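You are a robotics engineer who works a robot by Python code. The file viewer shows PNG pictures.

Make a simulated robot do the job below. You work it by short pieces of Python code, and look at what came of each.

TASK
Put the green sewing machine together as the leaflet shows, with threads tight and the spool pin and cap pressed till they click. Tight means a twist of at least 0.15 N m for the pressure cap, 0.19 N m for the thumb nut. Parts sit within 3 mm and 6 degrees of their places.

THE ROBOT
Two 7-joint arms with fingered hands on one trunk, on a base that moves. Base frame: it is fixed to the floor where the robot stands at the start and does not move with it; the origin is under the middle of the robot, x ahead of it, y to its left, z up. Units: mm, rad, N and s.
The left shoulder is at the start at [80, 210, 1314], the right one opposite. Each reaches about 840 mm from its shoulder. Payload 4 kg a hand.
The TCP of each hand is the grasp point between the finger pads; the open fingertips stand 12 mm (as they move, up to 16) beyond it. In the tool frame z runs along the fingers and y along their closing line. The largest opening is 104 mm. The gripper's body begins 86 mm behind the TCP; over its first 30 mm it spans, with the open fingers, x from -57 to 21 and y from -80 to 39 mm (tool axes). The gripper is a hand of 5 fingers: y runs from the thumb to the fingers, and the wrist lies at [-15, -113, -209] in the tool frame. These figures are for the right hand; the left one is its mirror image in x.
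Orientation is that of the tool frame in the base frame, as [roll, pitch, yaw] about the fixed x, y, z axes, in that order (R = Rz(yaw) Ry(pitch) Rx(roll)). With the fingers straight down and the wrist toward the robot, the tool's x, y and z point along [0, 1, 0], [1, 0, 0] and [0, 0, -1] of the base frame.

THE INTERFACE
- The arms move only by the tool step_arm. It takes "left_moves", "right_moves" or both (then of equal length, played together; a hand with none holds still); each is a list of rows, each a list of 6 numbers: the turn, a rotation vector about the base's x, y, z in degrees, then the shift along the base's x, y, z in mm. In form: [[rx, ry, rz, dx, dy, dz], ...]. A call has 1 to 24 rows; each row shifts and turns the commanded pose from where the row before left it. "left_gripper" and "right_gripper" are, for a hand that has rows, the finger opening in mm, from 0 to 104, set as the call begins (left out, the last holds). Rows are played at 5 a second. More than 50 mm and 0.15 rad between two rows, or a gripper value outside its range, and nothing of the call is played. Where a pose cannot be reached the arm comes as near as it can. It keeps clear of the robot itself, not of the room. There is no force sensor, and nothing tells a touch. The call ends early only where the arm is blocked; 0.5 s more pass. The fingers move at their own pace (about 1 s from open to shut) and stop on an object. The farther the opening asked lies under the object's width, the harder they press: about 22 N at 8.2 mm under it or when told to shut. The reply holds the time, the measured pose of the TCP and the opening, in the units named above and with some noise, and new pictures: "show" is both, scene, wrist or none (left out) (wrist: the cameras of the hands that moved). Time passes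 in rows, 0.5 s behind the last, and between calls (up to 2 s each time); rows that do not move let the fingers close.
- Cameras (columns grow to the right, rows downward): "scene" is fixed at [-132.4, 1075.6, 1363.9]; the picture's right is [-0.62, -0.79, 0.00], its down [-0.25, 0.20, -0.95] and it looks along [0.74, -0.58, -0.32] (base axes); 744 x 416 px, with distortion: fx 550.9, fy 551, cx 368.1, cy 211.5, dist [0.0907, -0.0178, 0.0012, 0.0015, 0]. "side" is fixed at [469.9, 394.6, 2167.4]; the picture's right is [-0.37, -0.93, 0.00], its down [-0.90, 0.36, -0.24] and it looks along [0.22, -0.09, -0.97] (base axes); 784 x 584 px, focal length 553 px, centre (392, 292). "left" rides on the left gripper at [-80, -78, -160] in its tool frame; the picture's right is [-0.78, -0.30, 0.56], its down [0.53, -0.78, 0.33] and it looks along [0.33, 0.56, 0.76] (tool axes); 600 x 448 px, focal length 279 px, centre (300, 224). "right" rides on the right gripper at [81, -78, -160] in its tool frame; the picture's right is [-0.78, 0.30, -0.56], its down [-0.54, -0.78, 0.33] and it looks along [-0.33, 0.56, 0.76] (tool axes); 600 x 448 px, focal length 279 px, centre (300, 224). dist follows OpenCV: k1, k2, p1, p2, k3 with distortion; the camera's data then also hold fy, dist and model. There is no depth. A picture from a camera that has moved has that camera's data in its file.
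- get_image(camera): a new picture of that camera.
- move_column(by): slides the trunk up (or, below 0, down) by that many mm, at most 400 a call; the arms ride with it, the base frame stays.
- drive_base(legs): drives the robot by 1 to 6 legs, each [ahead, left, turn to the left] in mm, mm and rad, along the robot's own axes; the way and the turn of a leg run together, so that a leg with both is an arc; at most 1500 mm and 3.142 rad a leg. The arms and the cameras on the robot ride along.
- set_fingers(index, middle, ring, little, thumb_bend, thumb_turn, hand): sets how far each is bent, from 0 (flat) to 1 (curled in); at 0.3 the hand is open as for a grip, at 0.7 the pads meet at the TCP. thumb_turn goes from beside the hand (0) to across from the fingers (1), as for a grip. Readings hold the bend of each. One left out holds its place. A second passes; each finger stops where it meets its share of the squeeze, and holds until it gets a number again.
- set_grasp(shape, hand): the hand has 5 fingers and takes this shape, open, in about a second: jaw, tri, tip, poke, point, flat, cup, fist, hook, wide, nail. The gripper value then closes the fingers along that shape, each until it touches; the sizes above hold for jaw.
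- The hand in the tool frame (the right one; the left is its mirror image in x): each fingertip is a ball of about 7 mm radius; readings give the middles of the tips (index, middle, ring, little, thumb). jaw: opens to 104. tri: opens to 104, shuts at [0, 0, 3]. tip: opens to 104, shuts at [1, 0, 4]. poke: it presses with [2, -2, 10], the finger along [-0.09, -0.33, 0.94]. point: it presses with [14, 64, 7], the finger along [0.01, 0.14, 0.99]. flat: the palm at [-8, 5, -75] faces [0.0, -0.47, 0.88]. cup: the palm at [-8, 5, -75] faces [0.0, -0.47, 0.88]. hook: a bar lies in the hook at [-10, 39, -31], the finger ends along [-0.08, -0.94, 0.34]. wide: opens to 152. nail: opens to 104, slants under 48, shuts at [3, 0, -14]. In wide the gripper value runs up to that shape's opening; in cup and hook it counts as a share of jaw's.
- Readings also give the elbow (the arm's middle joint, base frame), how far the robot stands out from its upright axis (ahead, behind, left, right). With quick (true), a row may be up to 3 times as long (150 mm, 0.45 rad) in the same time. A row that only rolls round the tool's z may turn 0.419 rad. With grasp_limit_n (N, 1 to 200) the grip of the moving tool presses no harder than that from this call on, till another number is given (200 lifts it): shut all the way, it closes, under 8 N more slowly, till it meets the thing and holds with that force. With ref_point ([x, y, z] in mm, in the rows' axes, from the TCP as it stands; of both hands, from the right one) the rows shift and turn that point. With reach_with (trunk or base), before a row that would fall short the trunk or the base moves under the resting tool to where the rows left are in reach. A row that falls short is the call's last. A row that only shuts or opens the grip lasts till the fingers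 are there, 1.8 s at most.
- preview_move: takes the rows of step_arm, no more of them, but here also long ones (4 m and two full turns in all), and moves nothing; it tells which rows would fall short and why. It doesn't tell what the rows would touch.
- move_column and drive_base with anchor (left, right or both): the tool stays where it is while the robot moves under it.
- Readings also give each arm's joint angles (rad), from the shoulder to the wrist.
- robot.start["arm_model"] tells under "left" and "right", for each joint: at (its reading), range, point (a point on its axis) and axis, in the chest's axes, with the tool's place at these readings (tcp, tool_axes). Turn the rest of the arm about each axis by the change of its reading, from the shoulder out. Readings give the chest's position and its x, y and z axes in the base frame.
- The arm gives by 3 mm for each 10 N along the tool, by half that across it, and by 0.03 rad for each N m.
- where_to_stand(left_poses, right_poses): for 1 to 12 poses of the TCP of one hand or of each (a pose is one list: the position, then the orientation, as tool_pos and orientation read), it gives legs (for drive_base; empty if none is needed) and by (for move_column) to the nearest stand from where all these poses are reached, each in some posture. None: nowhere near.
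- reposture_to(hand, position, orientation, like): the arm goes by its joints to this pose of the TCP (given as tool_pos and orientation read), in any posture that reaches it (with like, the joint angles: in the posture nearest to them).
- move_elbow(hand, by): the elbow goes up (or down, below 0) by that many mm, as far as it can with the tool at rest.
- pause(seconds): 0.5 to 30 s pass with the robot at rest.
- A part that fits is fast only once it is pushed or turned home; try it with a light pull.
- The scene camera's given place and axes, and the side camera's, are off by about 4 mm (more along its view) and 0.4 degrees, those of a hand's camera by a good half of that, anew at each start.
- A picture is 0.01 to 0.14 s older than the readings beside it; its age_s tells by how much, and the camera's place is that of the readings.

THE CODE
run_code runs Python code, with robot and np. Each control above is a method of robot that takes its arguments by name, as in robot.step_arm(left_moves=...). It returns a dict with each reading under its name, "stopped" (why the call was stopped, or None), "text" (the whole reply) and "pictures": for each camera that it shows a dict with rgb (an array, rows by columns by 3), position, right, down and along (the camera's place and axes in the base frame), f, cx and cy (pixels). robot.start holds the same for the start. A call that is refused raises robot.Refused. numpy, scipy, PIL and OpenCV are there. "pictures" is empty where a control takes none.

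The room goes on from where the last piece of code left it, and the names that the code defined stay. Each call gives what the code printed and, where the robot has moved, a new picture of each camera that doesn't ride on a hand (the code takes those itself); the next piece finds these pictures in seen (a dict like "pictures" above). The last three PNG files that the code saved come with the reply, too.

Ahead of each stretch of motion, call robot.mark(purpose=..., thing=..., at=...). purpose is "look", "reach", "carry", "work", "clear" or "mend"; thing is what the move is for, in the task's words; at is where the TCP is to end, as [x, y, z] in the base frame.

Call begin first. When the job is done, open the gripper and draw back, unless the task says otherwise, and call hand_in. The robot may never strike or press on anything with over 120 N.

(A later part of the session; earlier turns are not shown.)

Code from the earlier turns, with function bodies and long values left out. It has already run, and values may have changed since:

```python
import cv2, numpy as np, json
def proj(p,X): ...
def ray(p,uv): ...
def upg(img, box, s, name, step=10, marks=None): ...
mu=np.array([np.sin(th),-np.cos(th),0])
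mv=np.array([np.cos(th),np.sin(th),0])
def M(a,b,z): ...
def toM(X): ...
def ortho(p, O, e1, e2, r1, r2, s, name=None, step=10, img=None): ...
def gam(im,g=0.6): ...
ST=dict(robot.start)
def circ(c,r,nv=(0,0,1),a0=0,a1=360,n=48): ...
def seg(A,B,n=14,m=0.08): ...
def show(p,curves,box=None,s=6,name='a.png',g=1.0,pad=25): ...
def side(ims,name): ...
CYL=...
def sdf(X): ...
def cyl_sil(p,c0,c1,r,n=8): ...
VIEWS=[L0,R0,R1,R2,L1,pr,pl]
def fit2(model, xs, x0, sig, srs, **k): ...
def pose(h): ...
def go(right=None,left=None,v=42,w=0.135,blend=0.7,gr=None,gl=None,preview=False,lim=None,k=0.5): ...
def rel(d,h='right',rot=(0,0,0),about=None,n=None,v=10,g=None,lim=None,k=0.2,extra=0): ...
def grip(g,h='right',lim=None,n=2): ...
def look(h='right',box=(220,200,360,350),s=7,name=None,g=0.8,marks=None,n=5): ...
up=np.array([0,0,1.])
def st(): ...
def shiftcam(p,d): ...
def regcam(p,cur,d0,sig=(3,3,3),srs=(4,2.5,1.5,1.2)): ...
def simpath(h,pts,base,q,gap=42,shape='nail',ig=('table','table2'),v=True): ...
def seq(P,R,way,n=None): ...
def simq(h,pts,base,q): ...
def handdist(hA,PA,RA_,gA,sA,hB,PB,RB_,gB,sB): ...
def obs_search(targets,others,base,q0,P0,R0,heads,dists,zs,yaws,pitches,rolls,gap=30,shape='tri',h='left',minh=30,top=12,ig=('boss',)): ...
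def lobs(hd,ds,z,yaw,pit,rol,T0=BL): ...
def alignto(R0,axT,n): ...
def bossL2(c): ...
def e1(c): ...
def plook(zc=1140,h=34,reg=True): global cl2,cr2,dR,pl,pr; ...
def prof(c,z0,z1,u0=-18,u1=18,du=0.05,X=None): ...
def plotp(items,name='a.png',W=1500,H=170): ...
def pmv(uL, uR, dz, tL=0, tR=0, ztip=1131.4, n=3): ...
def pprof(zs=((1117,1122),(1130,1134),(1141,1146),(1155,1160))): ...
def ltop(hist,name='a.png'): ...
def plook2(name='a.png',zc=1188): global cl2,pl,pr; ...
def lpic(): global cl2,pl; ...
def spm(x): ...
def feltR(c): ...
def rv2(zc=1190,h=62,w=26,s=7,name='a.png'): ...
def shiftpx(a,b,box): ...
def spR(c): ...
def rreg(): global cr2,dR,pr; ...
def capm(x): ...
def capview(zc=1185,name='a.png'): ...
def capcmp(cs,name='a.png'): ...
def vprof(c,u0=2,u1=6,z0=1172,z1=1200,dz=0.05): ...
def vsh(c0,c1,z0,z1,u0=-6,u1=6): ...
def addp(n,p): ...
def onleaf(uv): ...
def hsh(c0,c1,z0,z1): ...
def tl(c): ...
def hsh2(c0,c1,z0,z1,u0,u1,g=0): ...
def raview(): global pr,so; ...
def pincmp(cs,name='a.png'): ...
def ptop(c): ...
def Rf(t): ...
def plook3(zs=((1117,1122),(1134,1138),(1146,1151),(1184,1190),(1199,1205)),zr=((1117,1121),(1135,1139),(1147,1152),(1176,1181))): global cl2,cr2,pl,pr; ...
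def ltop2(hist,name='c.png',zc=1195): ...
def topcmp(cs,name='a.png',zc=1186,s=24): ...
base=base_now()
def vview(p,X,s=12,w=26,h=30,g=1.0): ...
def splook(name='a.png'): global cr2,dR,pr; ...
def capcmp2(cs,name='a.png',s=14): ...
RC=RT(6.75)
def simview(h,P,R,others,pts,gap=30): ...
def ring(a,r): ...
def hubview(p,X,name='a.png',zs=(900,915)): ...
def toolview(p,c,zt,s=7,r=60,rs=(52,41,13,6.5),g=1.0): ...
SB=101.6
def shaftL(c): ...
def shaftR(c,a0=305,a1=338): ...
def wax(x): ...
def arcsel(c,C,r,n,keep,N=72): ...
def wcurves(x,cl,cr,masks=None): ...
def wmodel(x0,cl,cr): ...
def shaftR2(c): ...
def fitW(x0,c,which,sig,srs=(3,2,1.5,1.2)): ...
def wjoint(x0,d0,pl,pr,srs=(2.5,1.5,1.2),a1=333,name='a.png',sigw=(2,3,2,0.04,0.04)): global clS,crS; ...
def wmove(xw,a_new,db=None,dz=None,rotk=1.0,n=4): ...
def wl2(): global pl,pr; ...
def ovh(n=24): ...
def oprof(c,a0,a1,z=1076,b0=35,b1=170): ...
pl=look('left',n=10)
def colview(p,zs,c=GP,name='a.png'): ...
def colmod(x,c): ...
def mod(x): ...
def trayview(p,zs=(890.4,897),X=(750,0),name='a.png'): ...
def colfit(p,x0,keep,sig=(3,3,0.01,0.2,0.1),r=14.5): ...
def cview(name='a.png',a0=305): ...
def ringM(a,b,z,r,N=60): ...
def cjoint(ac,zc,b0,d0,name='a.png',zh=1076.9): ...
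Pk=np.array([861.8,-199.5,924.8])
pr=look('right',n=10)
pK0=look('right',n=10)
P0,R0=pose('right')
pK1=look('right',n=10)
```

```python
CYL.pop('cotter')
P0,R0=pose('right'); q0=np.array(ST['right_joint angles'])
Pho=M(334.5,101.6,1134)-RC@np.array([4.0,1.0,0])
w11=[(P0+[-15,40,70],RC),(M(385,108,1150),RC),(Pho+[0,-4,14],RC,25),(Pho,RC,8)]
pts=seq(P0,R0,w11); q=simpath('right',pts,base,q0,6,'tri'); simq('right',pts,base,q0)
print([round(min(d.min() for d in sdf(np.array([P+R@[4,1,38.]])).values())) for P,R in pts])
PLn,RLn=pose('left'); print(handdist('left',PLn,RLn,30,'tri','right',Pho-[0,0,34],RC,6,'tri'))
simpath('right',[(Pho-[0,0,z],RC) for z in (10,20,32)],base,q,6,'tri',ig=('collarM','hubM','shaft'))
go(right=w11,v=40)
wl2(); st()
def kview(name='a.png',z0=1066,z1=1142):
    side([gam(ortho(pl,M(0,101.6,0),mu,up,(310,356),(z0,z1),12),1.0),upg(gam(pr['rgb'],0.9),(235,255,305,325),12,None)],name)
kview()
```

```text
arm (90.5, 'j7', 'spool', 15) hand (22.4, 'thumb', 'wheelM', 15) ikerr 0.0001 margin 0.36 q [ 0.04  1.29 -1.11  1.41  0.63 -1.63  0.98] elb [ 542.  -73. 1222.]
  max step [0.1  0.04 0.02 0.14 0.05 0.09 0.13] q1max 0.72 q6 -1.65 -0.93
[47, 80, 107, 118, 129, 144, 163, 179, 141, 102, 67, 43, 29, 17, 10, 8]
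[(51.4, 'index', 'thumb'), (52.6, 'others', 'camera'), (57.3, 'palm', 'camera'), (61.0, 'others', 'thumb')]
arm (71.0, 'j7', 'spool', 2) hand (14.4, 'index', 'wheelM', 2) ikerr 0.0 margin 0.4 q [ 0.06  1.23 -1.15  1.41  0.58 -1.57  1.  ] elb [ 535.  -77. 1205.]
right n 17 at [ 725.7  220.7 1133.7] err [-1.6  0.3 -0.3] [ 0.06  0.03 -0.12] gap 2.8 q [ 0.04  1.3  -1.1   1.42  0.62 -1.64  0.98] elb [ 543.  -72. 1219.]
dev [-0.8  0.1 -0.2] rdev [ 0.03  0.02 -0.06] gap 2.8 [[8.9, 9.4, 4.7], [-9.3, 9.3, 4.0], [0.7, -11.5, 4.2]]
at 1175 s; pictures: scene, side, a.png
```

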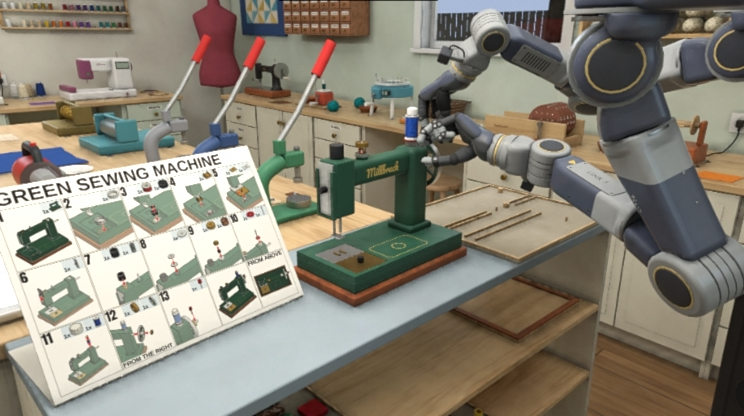

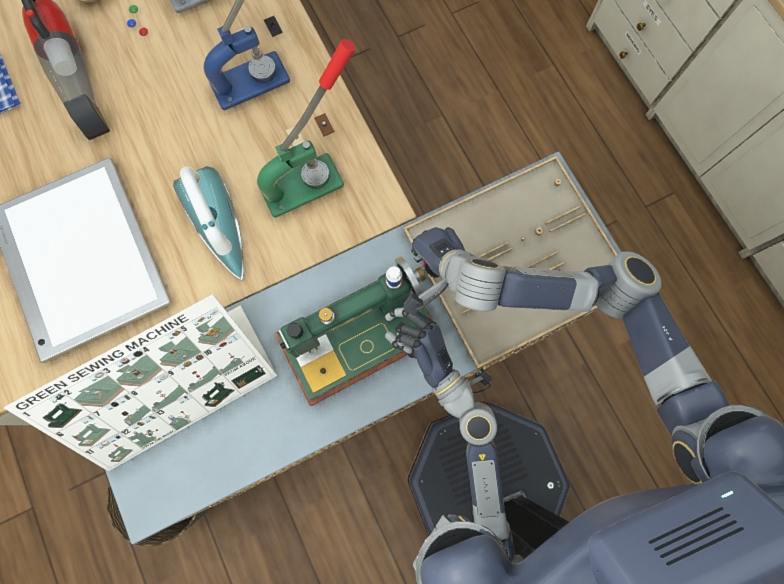

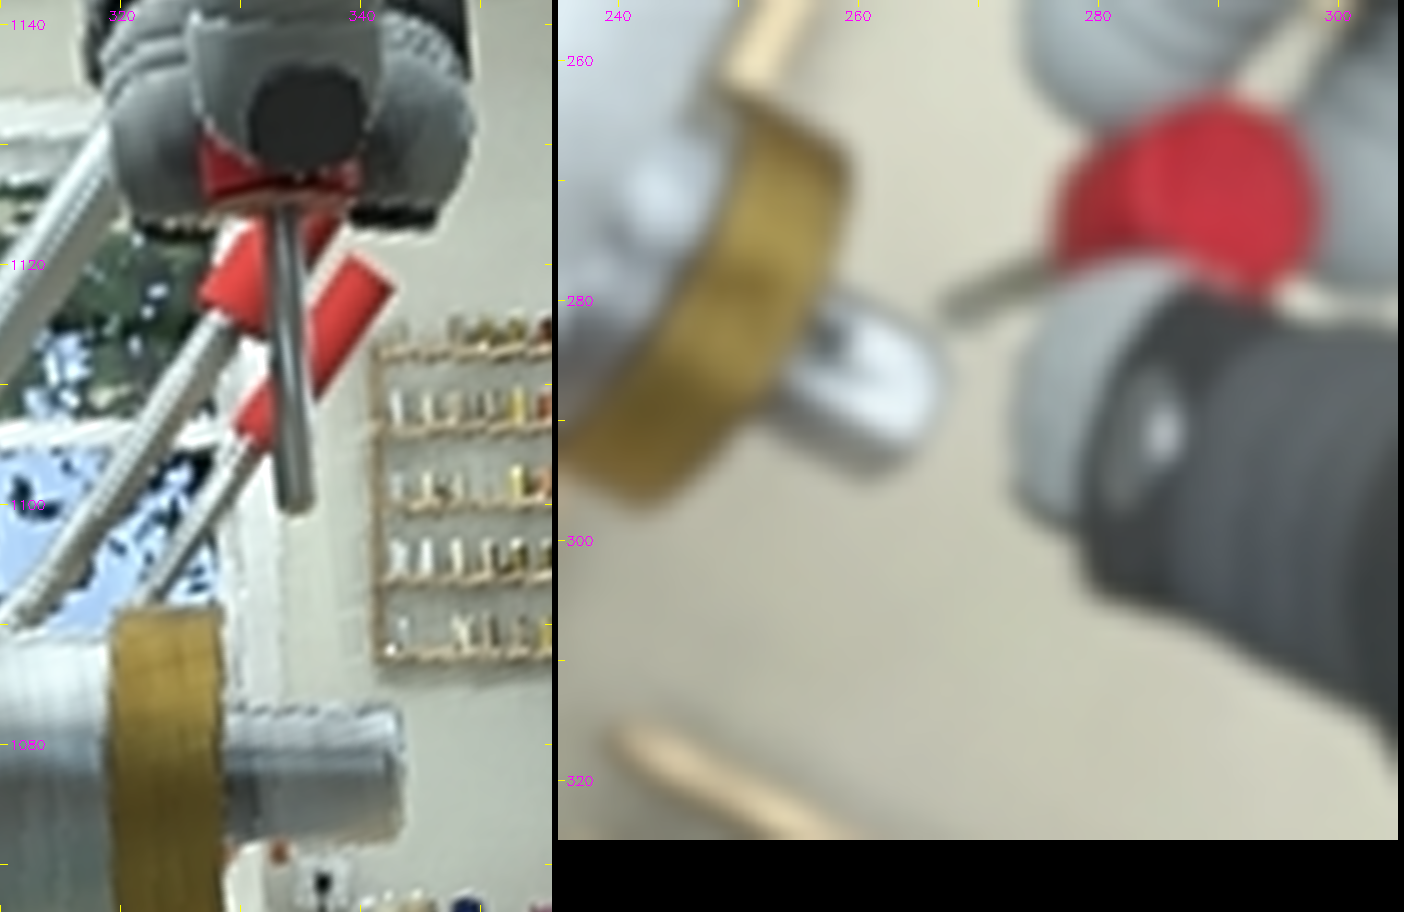

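```python
AC0,AC1,AE,ZC=319.2,328.2,343.4,1076.9
def colR(c):
    o=[]
    X,T=ringM(AC1,SB,ZC,14.6,72); U=proj(c,X); v=c['position']-M(AC1,SB,ZC); v=v-mu*(v@mu); v/=np.linalg.norm(v); f=((X-M(AC1,SB,ZC))/14.6)@v
    o.append((X[f>0.25],T[f>0.25]))
    o+=cyl_sil(c,M(AC0+1,SB,ZC),M(AC1-1,SB,ZC),14.6,6)
    o+=cyl_sil(c,M(335,SB,1077.6),M(342,SB,1077.6),5.9,5)
    X,T=ringM(AE-0.3,SB,1077.6,5.7,24); f=((X-M(AE,SB,1077.6))/5.7)@v; o.append((X[f>0.3],T[f>0.3]))
    return o
dK=np.array([-1.,1,-2]); cK,dK=regcam(pr,colR,dK,sig=(3,3,1.5),srs=(4,2.5,1.5,1.2)); print(dK.round(2),fit2.info)
im=gam(ortho(cK,M(0,0,1083.3),mu,mv,(320,350),(86,118),24,step=5),1.3).copy()
im[int((118-SB)*24),::8]=(0,255,255)
side([show(cK,colR(cK),s=14,name=None,pad=6),im],'a.png')
ims=[gam(ortho(VIEWS[i],M(0,0,1080),mu,mv,(322,352),(88,116),18,step=5),1.5) for i in (408,409,410)]
side(ims,'b.png')
```

```text
[-0.81  1.21  3.25] (56, 0.23)
at 1175 s; pictures: a.png, b.png
```

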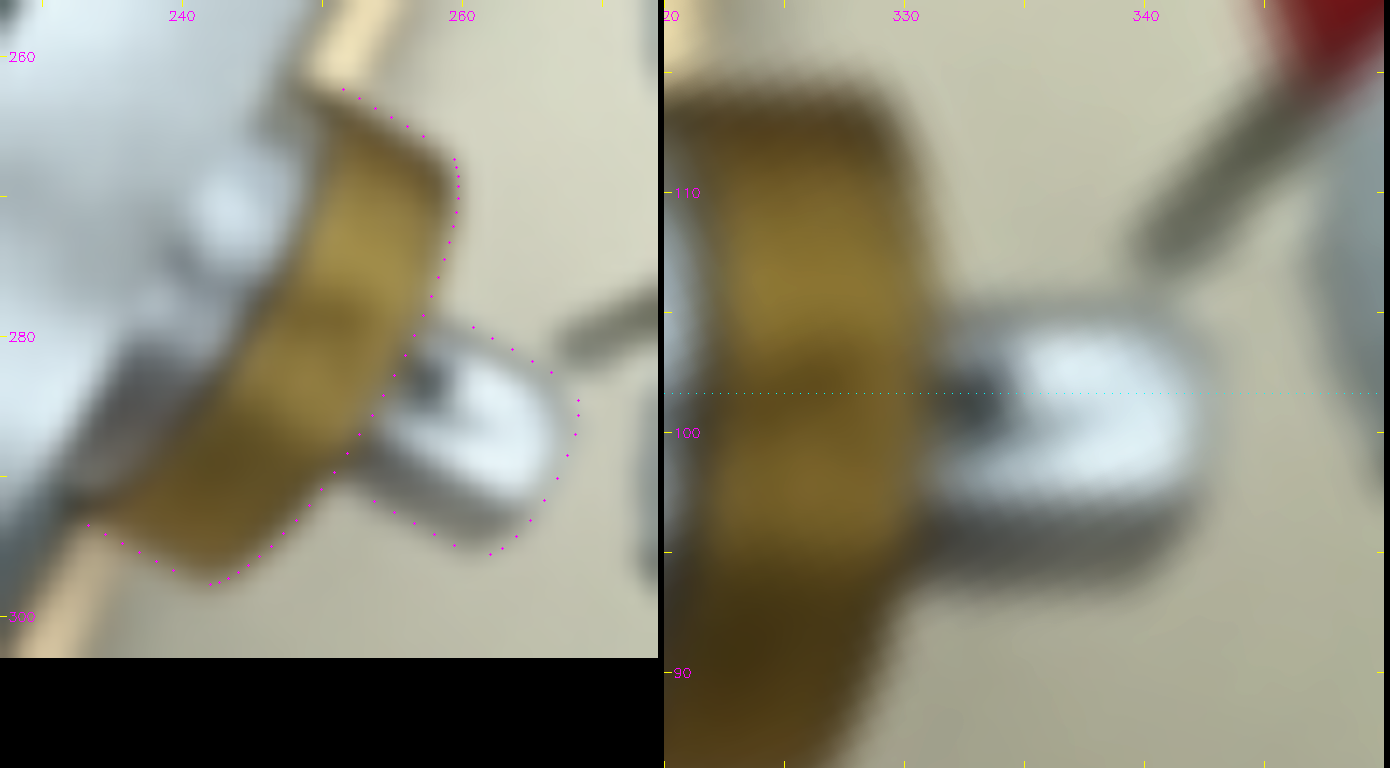

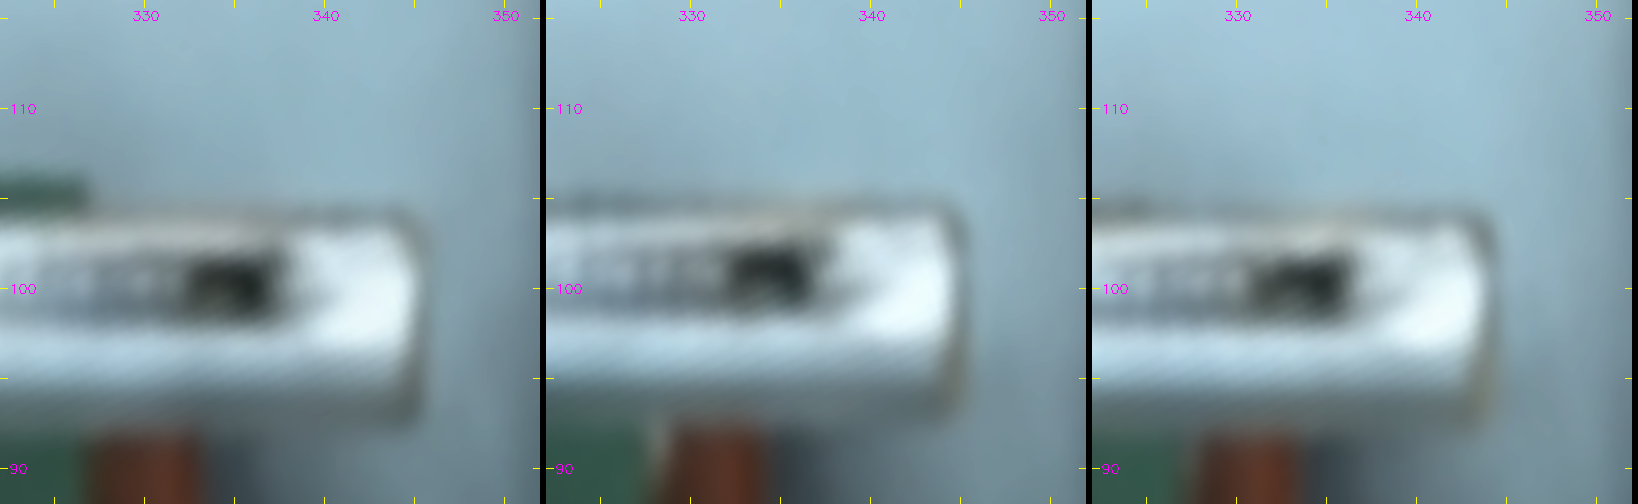

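```python
def kfit(x0,name='a.png',tip=True,l0=1.5,l1=15,lr=(2,19)):
    cl=shiftcam(pl,np.zeros(3))
    def cv(x):
        T=M(*x[:3]); ax=up+x[3]*mu+x[4]*mv; ax/=np.linalg.norm(ax)
        L=cyl_sil(cl,T+l0*ax,T+l1*ax,1.5,10)+([seg(T-0.9*mu,T+0.9*mu,3)] if tip else []); Rr=cyl_sil(cK,T+lr[0]*ax,T+lr[1]*ax,1.5,10)
        Rr+=[circ(T+37*ax,5.9,ax,0,360,24)][:0]
        return L,Rr
    mod=lambda x:[(cl,e) for e in cv(x)[0]]+[(cK,e) for e in cv(x)[1]]
    x=fit2(mod,x0,x0,[2,3,1.5 if tip else 0.01,0.05,0.05],(2.5,1.8,1.2)); print('tip',x[:3].round(2),'lean',np.degrees(x[3:]).round(1),fit2.info)
    T=M(*x[:3]); ax=up+x[3]*mu+x[4]*mv; ax/=np.linalg.norm(ax); L,Rr=cv(x)
    side([show(cl,L,s=14,name=None,pad=12),show(cK,Rr+[circ(T+37*ax,5.9,ax,0,360,24),circ(T+26*ax,5.9,ax,0,360,24),circ(T,1.5,ax,0,360,8)],s=16,name=None,pad=5)],name); return x
xk=kfit(np.array([334.6,101.6,1099.3,-0.038,0]))
```

```text
tip [ 334.62  100.84 1099.08] lean [-3.4  1.1] (42, 0.13)
at 1175 s; pictures: a.png
```

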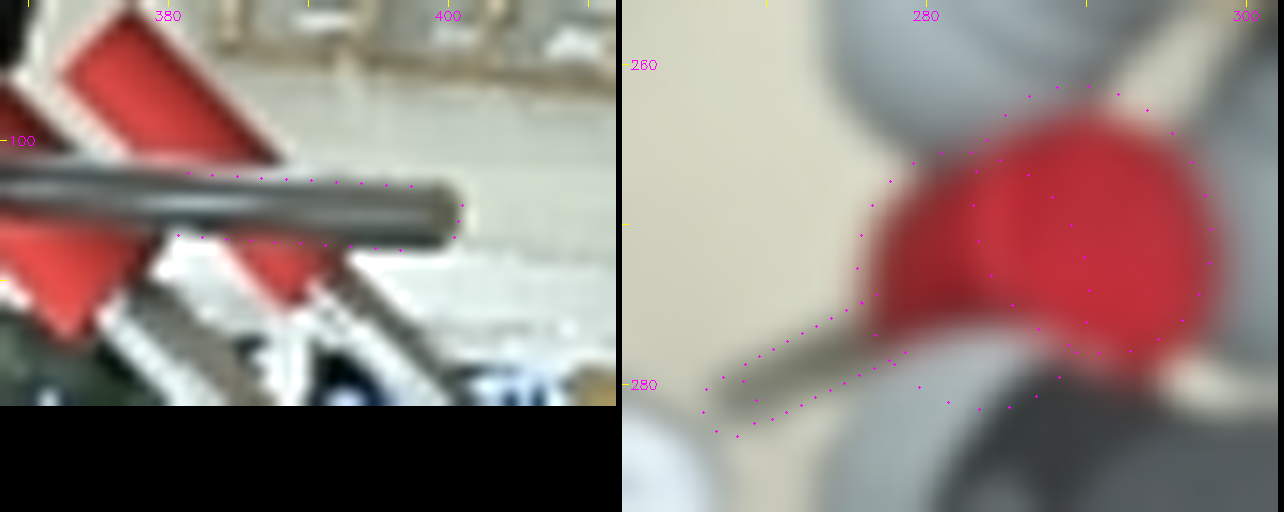

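```python
HA,HB=332.6,101.4
def kmove(T,da,db,dz,la=0,lb=0,n=4):
    P_,R_=pose('right'); t=la*mu+lb*mv
    rel(da*mu+db*mv+dz*up,rot=np.cross(up,t),about=M(*T)-dK-P_,n=n,k=0)
kmove(xk[:3],HA-xk[0],HB-xk[1],-13.5,la=2.4,n=4)
def klook():
    global cK,dK
    wl2(); cK,dK=regcam(pr,colR,dK,sig=(2,2,0.3),srs=(2.5,1.5,1.2)); print(dK.round(2),fit2.info)
    im=gam(ortho(cK,M(0,0,1083.3),mu,mv,(322,350),(88,118),22,step=5),1.3).copy(); im[int((118-HB)*22),::8]=(0,255,255); im[::8,int((HA-322)*22)]=(0,255,255)
    a=gam(ortho(pl,M(0,101.6,0),mu,up,(316,348),(1062,1118),16,step=5),1.0).copy(); a[::8,int((HA-316)*16)]=(0,255,255)
    side([a,im],'b.png')
klook(); st()
```

```text
est [ 727.   221.  1120.2] dev [-0.4 -0.4  0.8] [-0.1   0.08  0.06] gap 2.8
[-0.48 -0.25  3.5 ] (55, 0.22)
dev [-0.4 -0.4  0.8] rdev [-0.1   0.08  0.06] gap 2.8 [[8.9, 9.4, 4.7], [-9.3, 9.3, 4.0], [0.7, -11.5, 4.2]]
at 1177 s; pictures: scene, side, b.png
```

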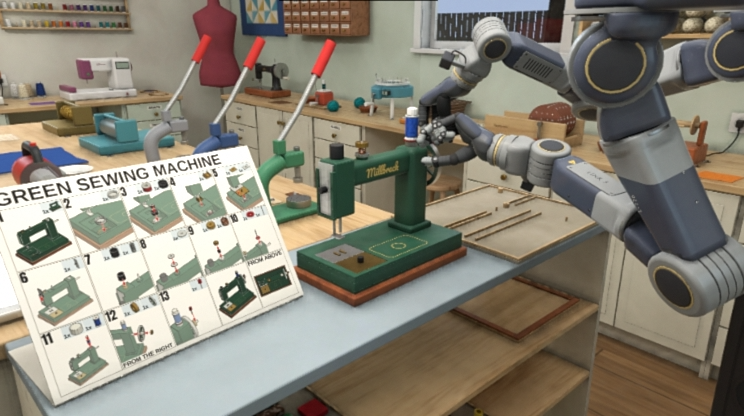

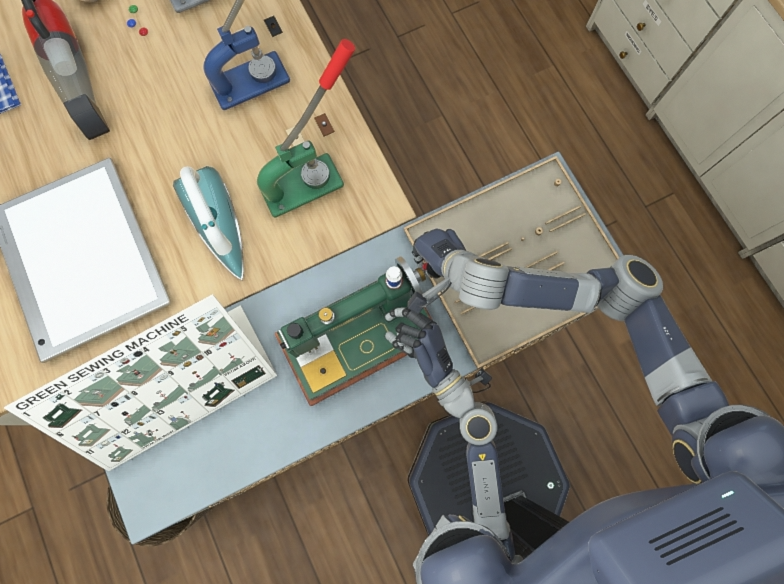

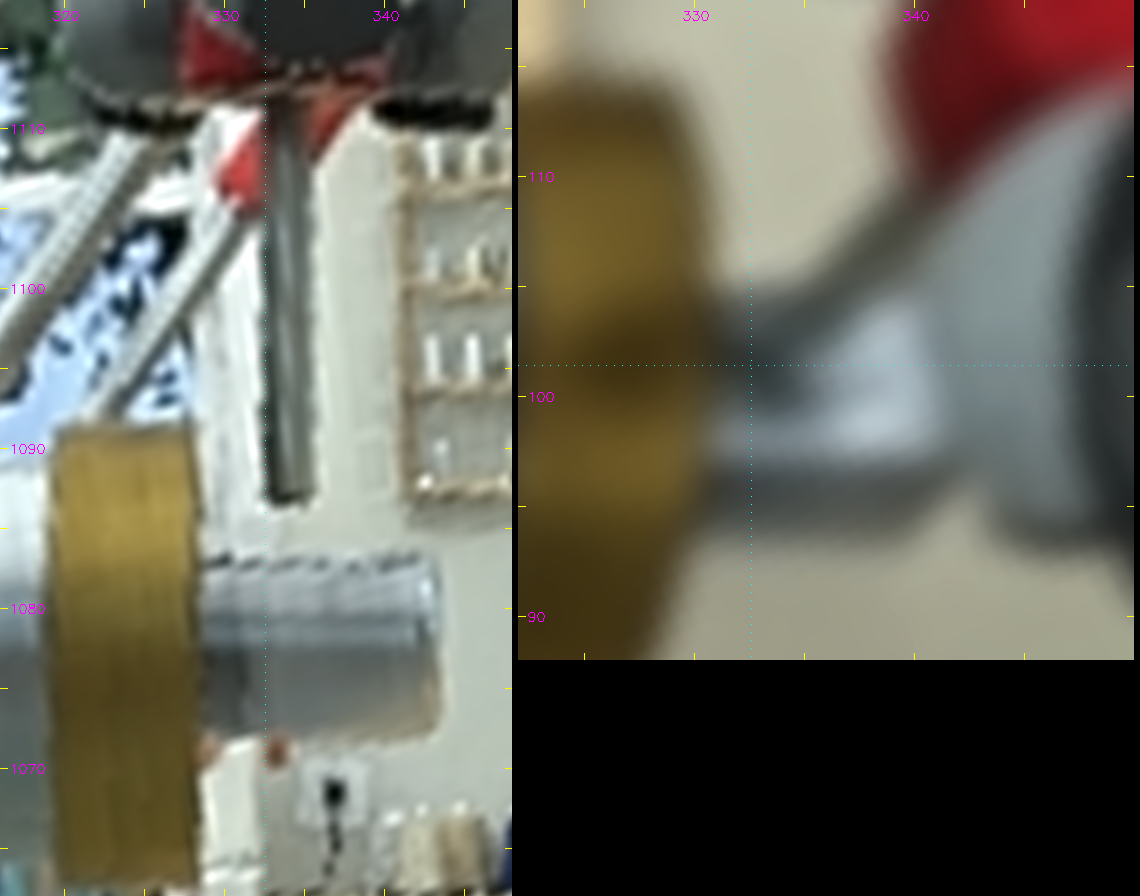

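```python
xk=kfit(np.array([334.05,101.6,1086.4,0,0]),l1=16,lr=(9,19))
```

```text
tip [ 334.06  100.97 1086.39] lean [-0.8  3.2] (41, 0.16)
at 1177 s; pictures: a.png
```

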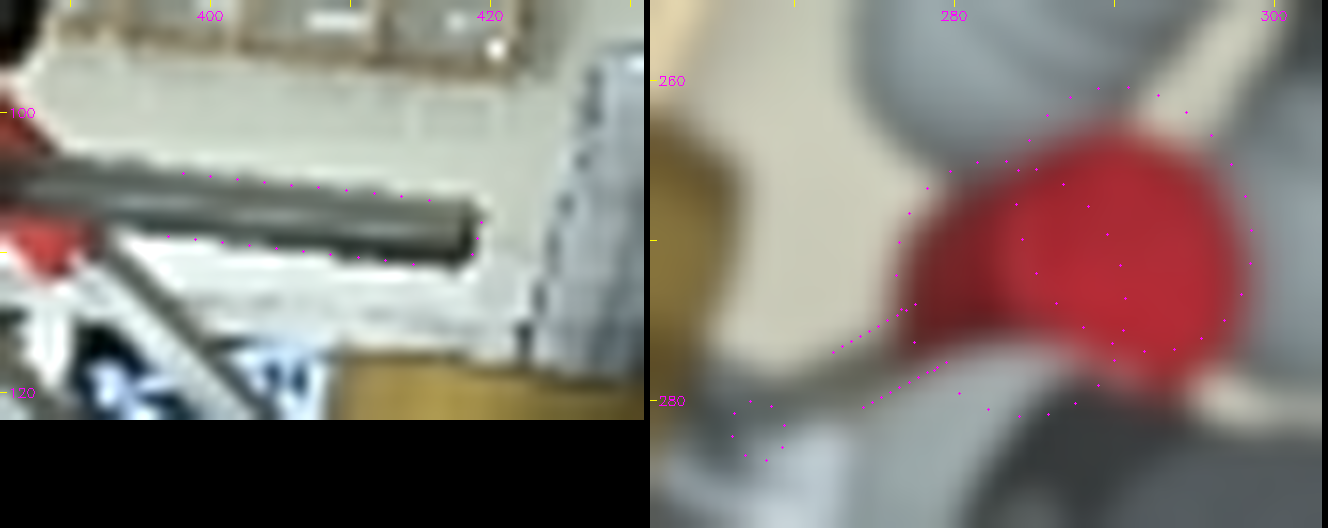

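```python
def tipb(a,z,px=(267.6,280.9)):
    d=ray(cK,np.array(px,float)) if True else None
    o=toM(cK['position']); dd=np.array([d@mu,d@mv,d[2]]); dd=dd/-dd[2]
    # lateral (across the view plane) constraint only
    h=dd[:2]/np.linalg.norm(dd[:2]); b1=o[1]+(a-o[0])*h[1]/h[0]; p=o+dd*(o[2]-z)
    print('b from a: %.2f   from z: a %.2f b %.2f'%(b1,p[0],p[1])); return b1
try: tipb(334.05,1086.4)
except Exception as ex: print(ex)
```

```text
b from a: 102.12   from z: a 333.63 b 101.63
at 1177 s; pictures: none, as the robot has not moved
```

```python
kmove((334.05,101.8,1086.4),-1.45,-0.35,-1.8,n=2)
klook(); st()
```

```text
est [ 726.5  222.4 1118.4] dev [ 0.1 -0.2  0.6] [-0.14  0.04  0.08] gap 2.8
[-0.5   0.1   3.69] (47, 0.16)
dev [ 0.1 -0.2  0.6] rdev [-0.14  0.04  0.08] gap 2.8 [[8.9, 9.4, 4.7], [-9.3, 9.3, 4.0], [0.7, -11.5, 4.2]]
at 1177 s; pictures: scene, side, b.png
```

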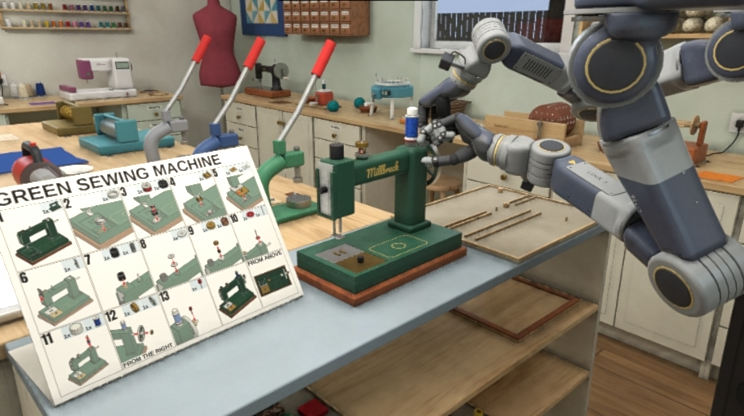

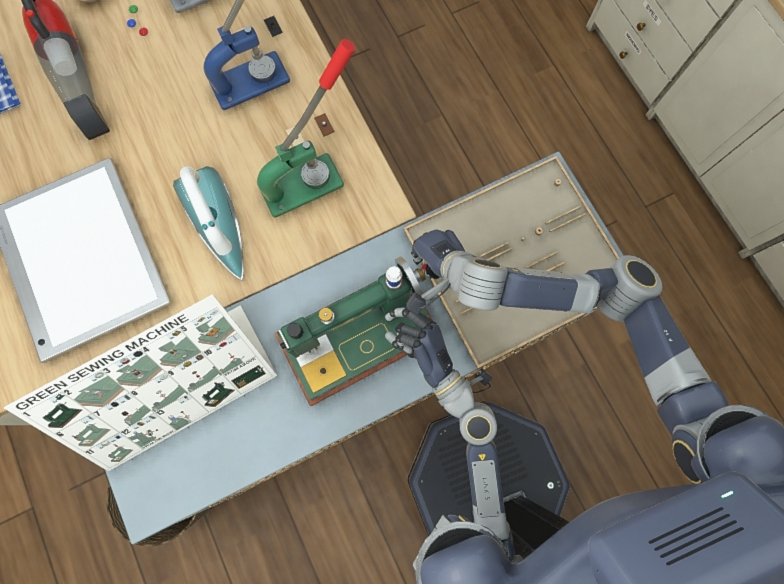

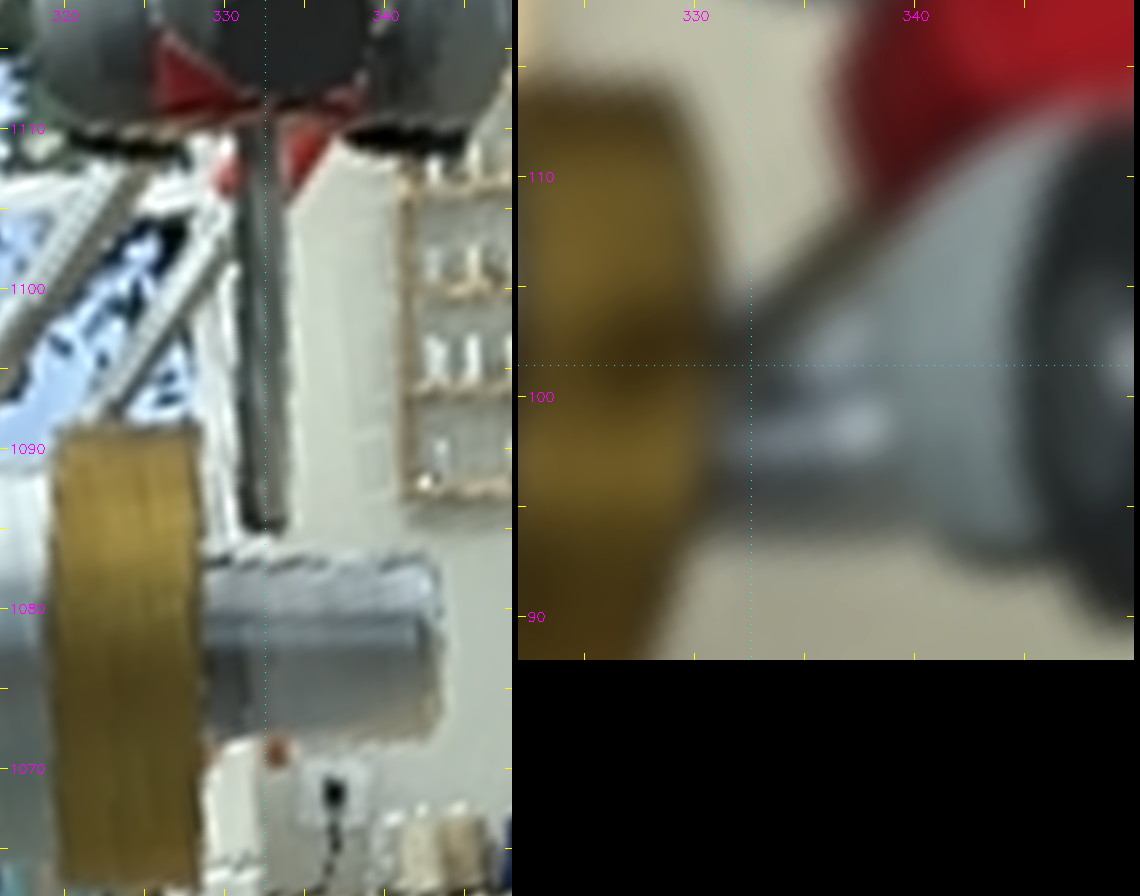

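```python
import inspect
klook()
```

```text
[-0.56  0.16  3.87] (47, 0.17)
at 1177 s; pictures: b.png
```

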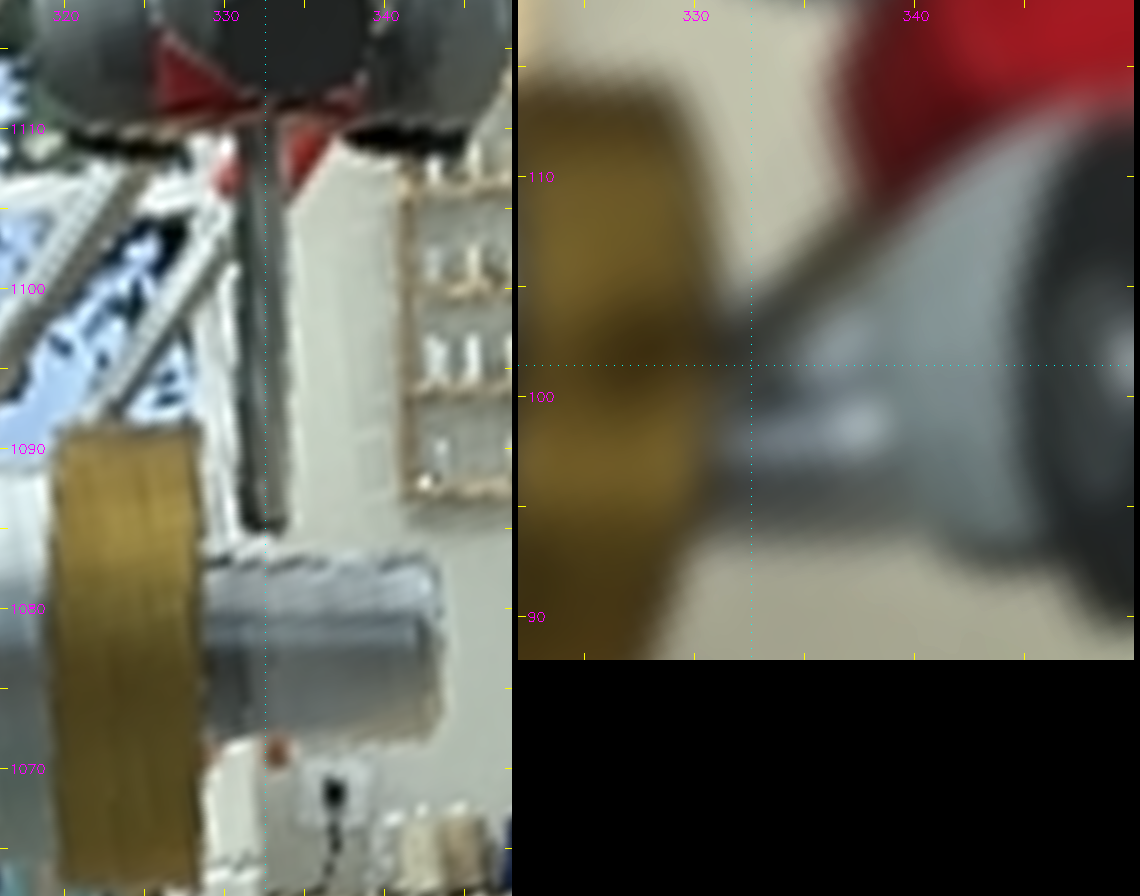

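```python
robot.mark(purpose='carry',thing='cotter pin',at=[726.5,222.4,1099.0])
kmove((332.4,101.5,1084.8),0.15,0,-4,n=2)
klook()
```

```text
est [ 726.5  222.3 1114.4] dev [ 0.5 -0.2  0.9] [-0.11  0.04  0.  ] gap 2.8
[-0.6   0.35  4.01] (55, 0.25)
at 1178 s; pictures: scene, side, b.png
```

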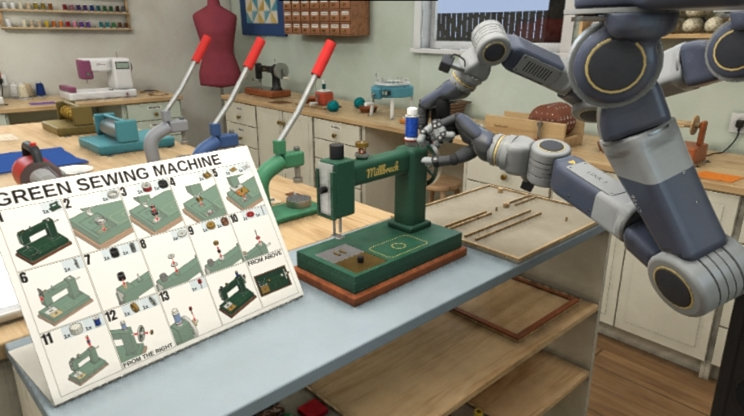

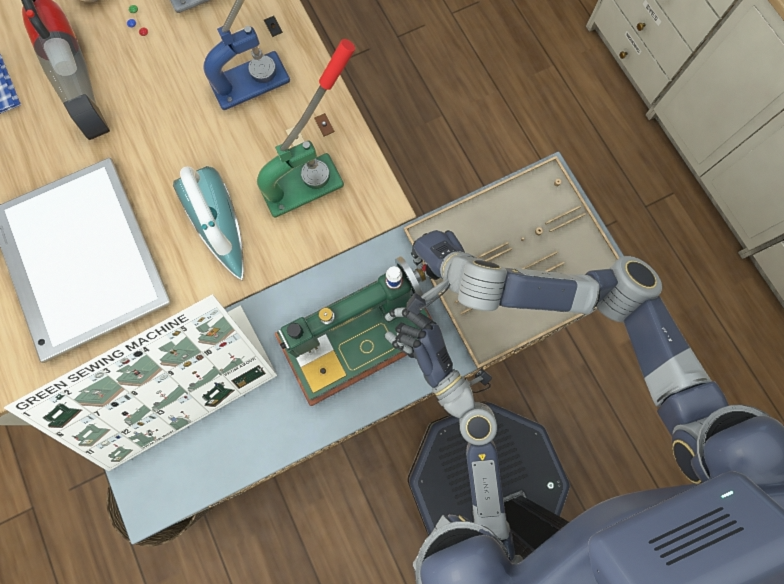

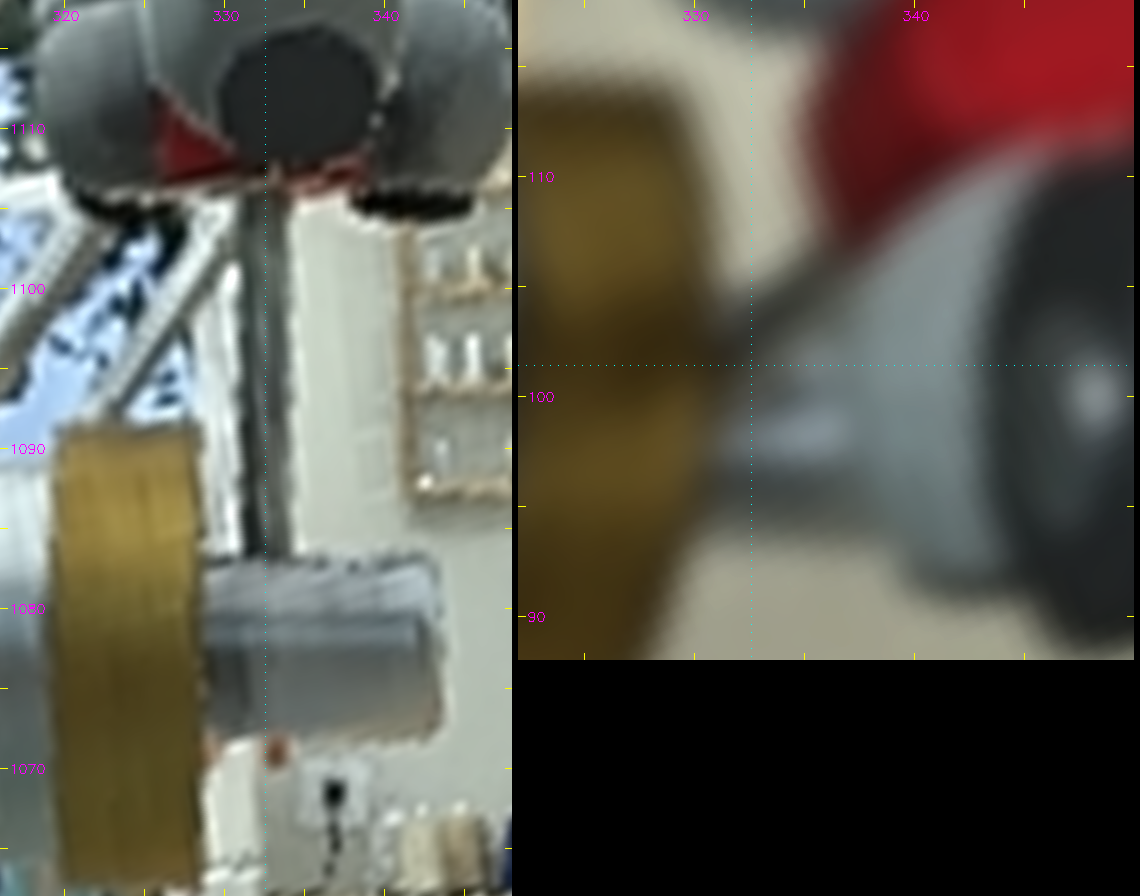

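```python
rel((0,0,-9),n=3,k=0)
klook()
```

```text
est [ 726.5  222.3 1105.4] dev [0.6 0.3 0.2] [-0.05  0.01  0.08] gap 2.8
[-0.62  0.32  4.26] (47, 0.36)
at 1179 s; pictures: scene, side, b.png
```

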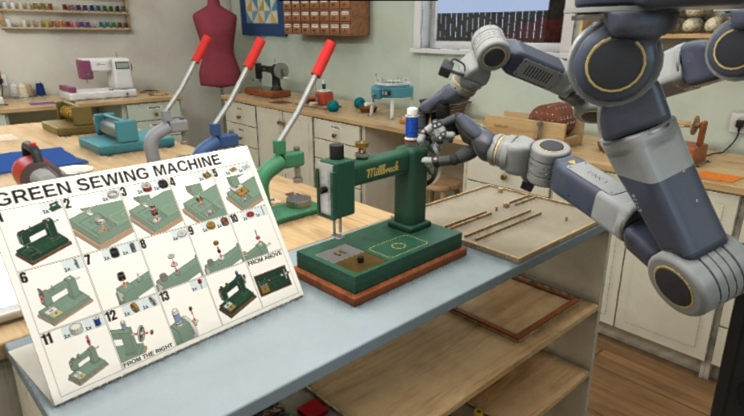

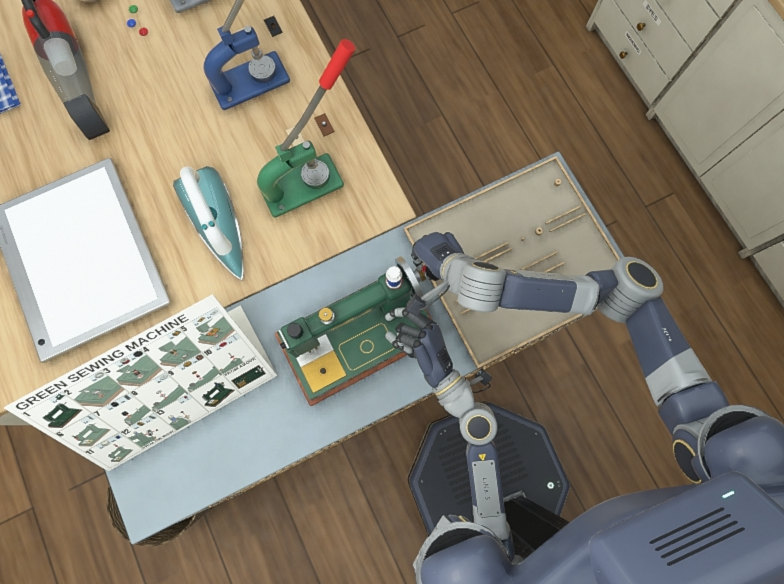

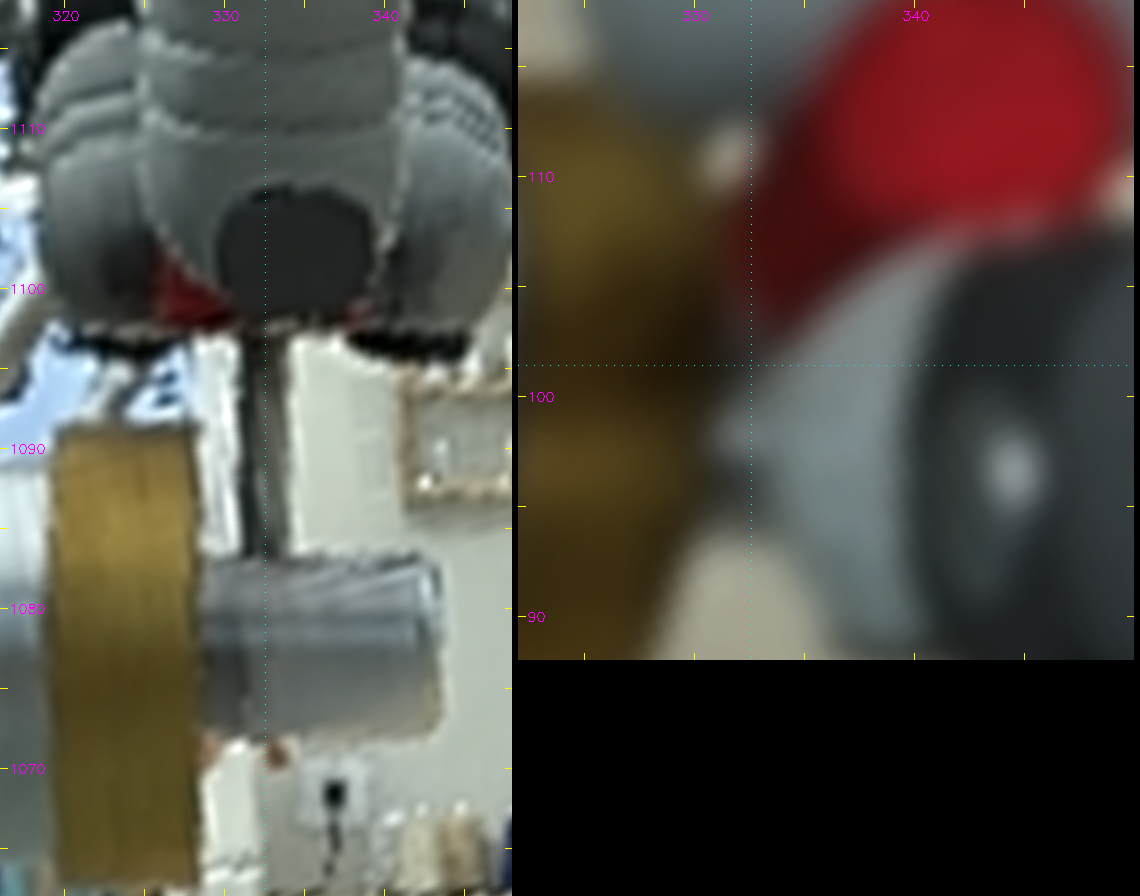

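```python
rel((0,0,-6),n=3,k=0)
klook()
```

```text
est [ 726.5  222.3 1099.4] dev [-0.6  0.7  0.4] [-0.17  0.12 -0.01] gap 4.4
[-0.89  0.51  4.4 ] (34, 0.29)
at 1180 s; pictures: scene, side, b.png
```

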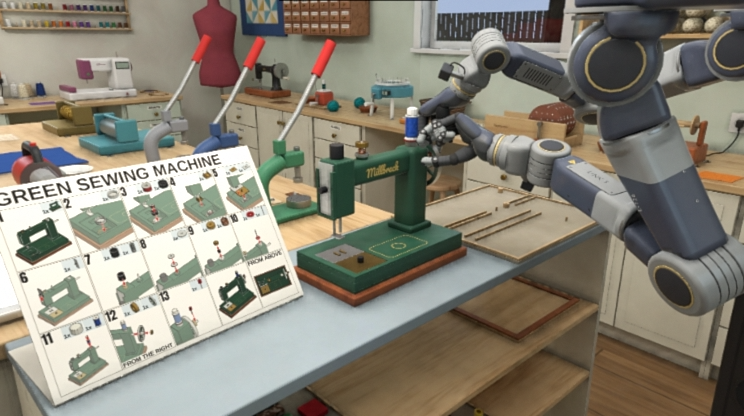

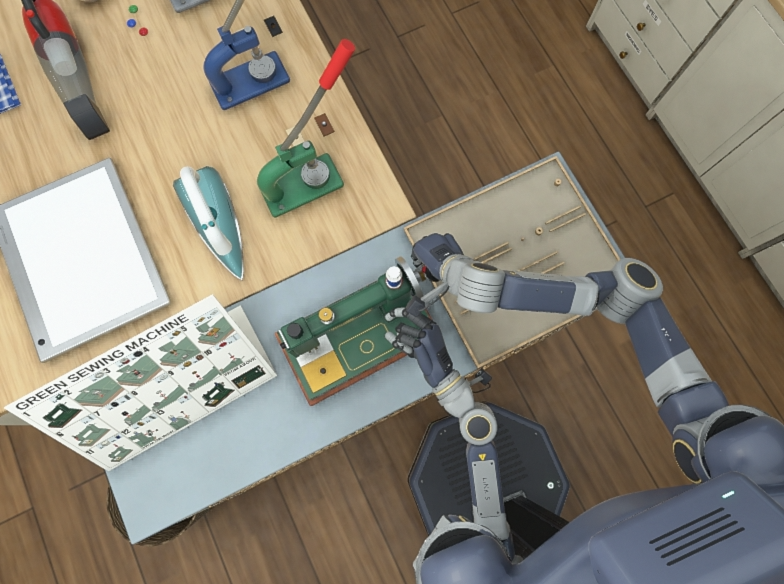

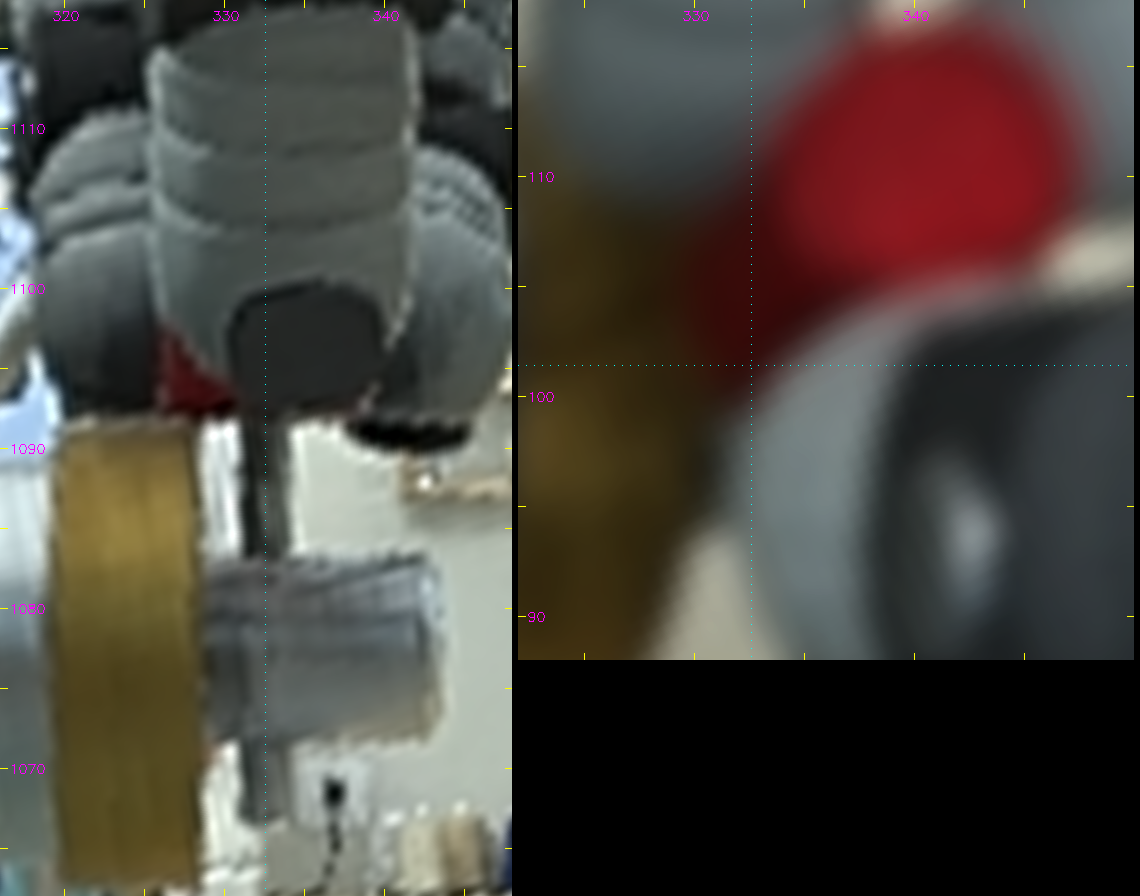

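```python
robot.mark(purpose='clear',thing='cotter pin',at=[726.5,222.3,1125.0])
grip(26,n=2)
klook()
```

```text
gap 26.4 tips [9.1, 19.7, 4.7] [0.0, -21.5, 3.9] dev [-0.5  0.6  0.7]
[-0.82  0.3   4.7 ] (55, 0.27)
at 1182 s; pictures: scene, side, b.png
```

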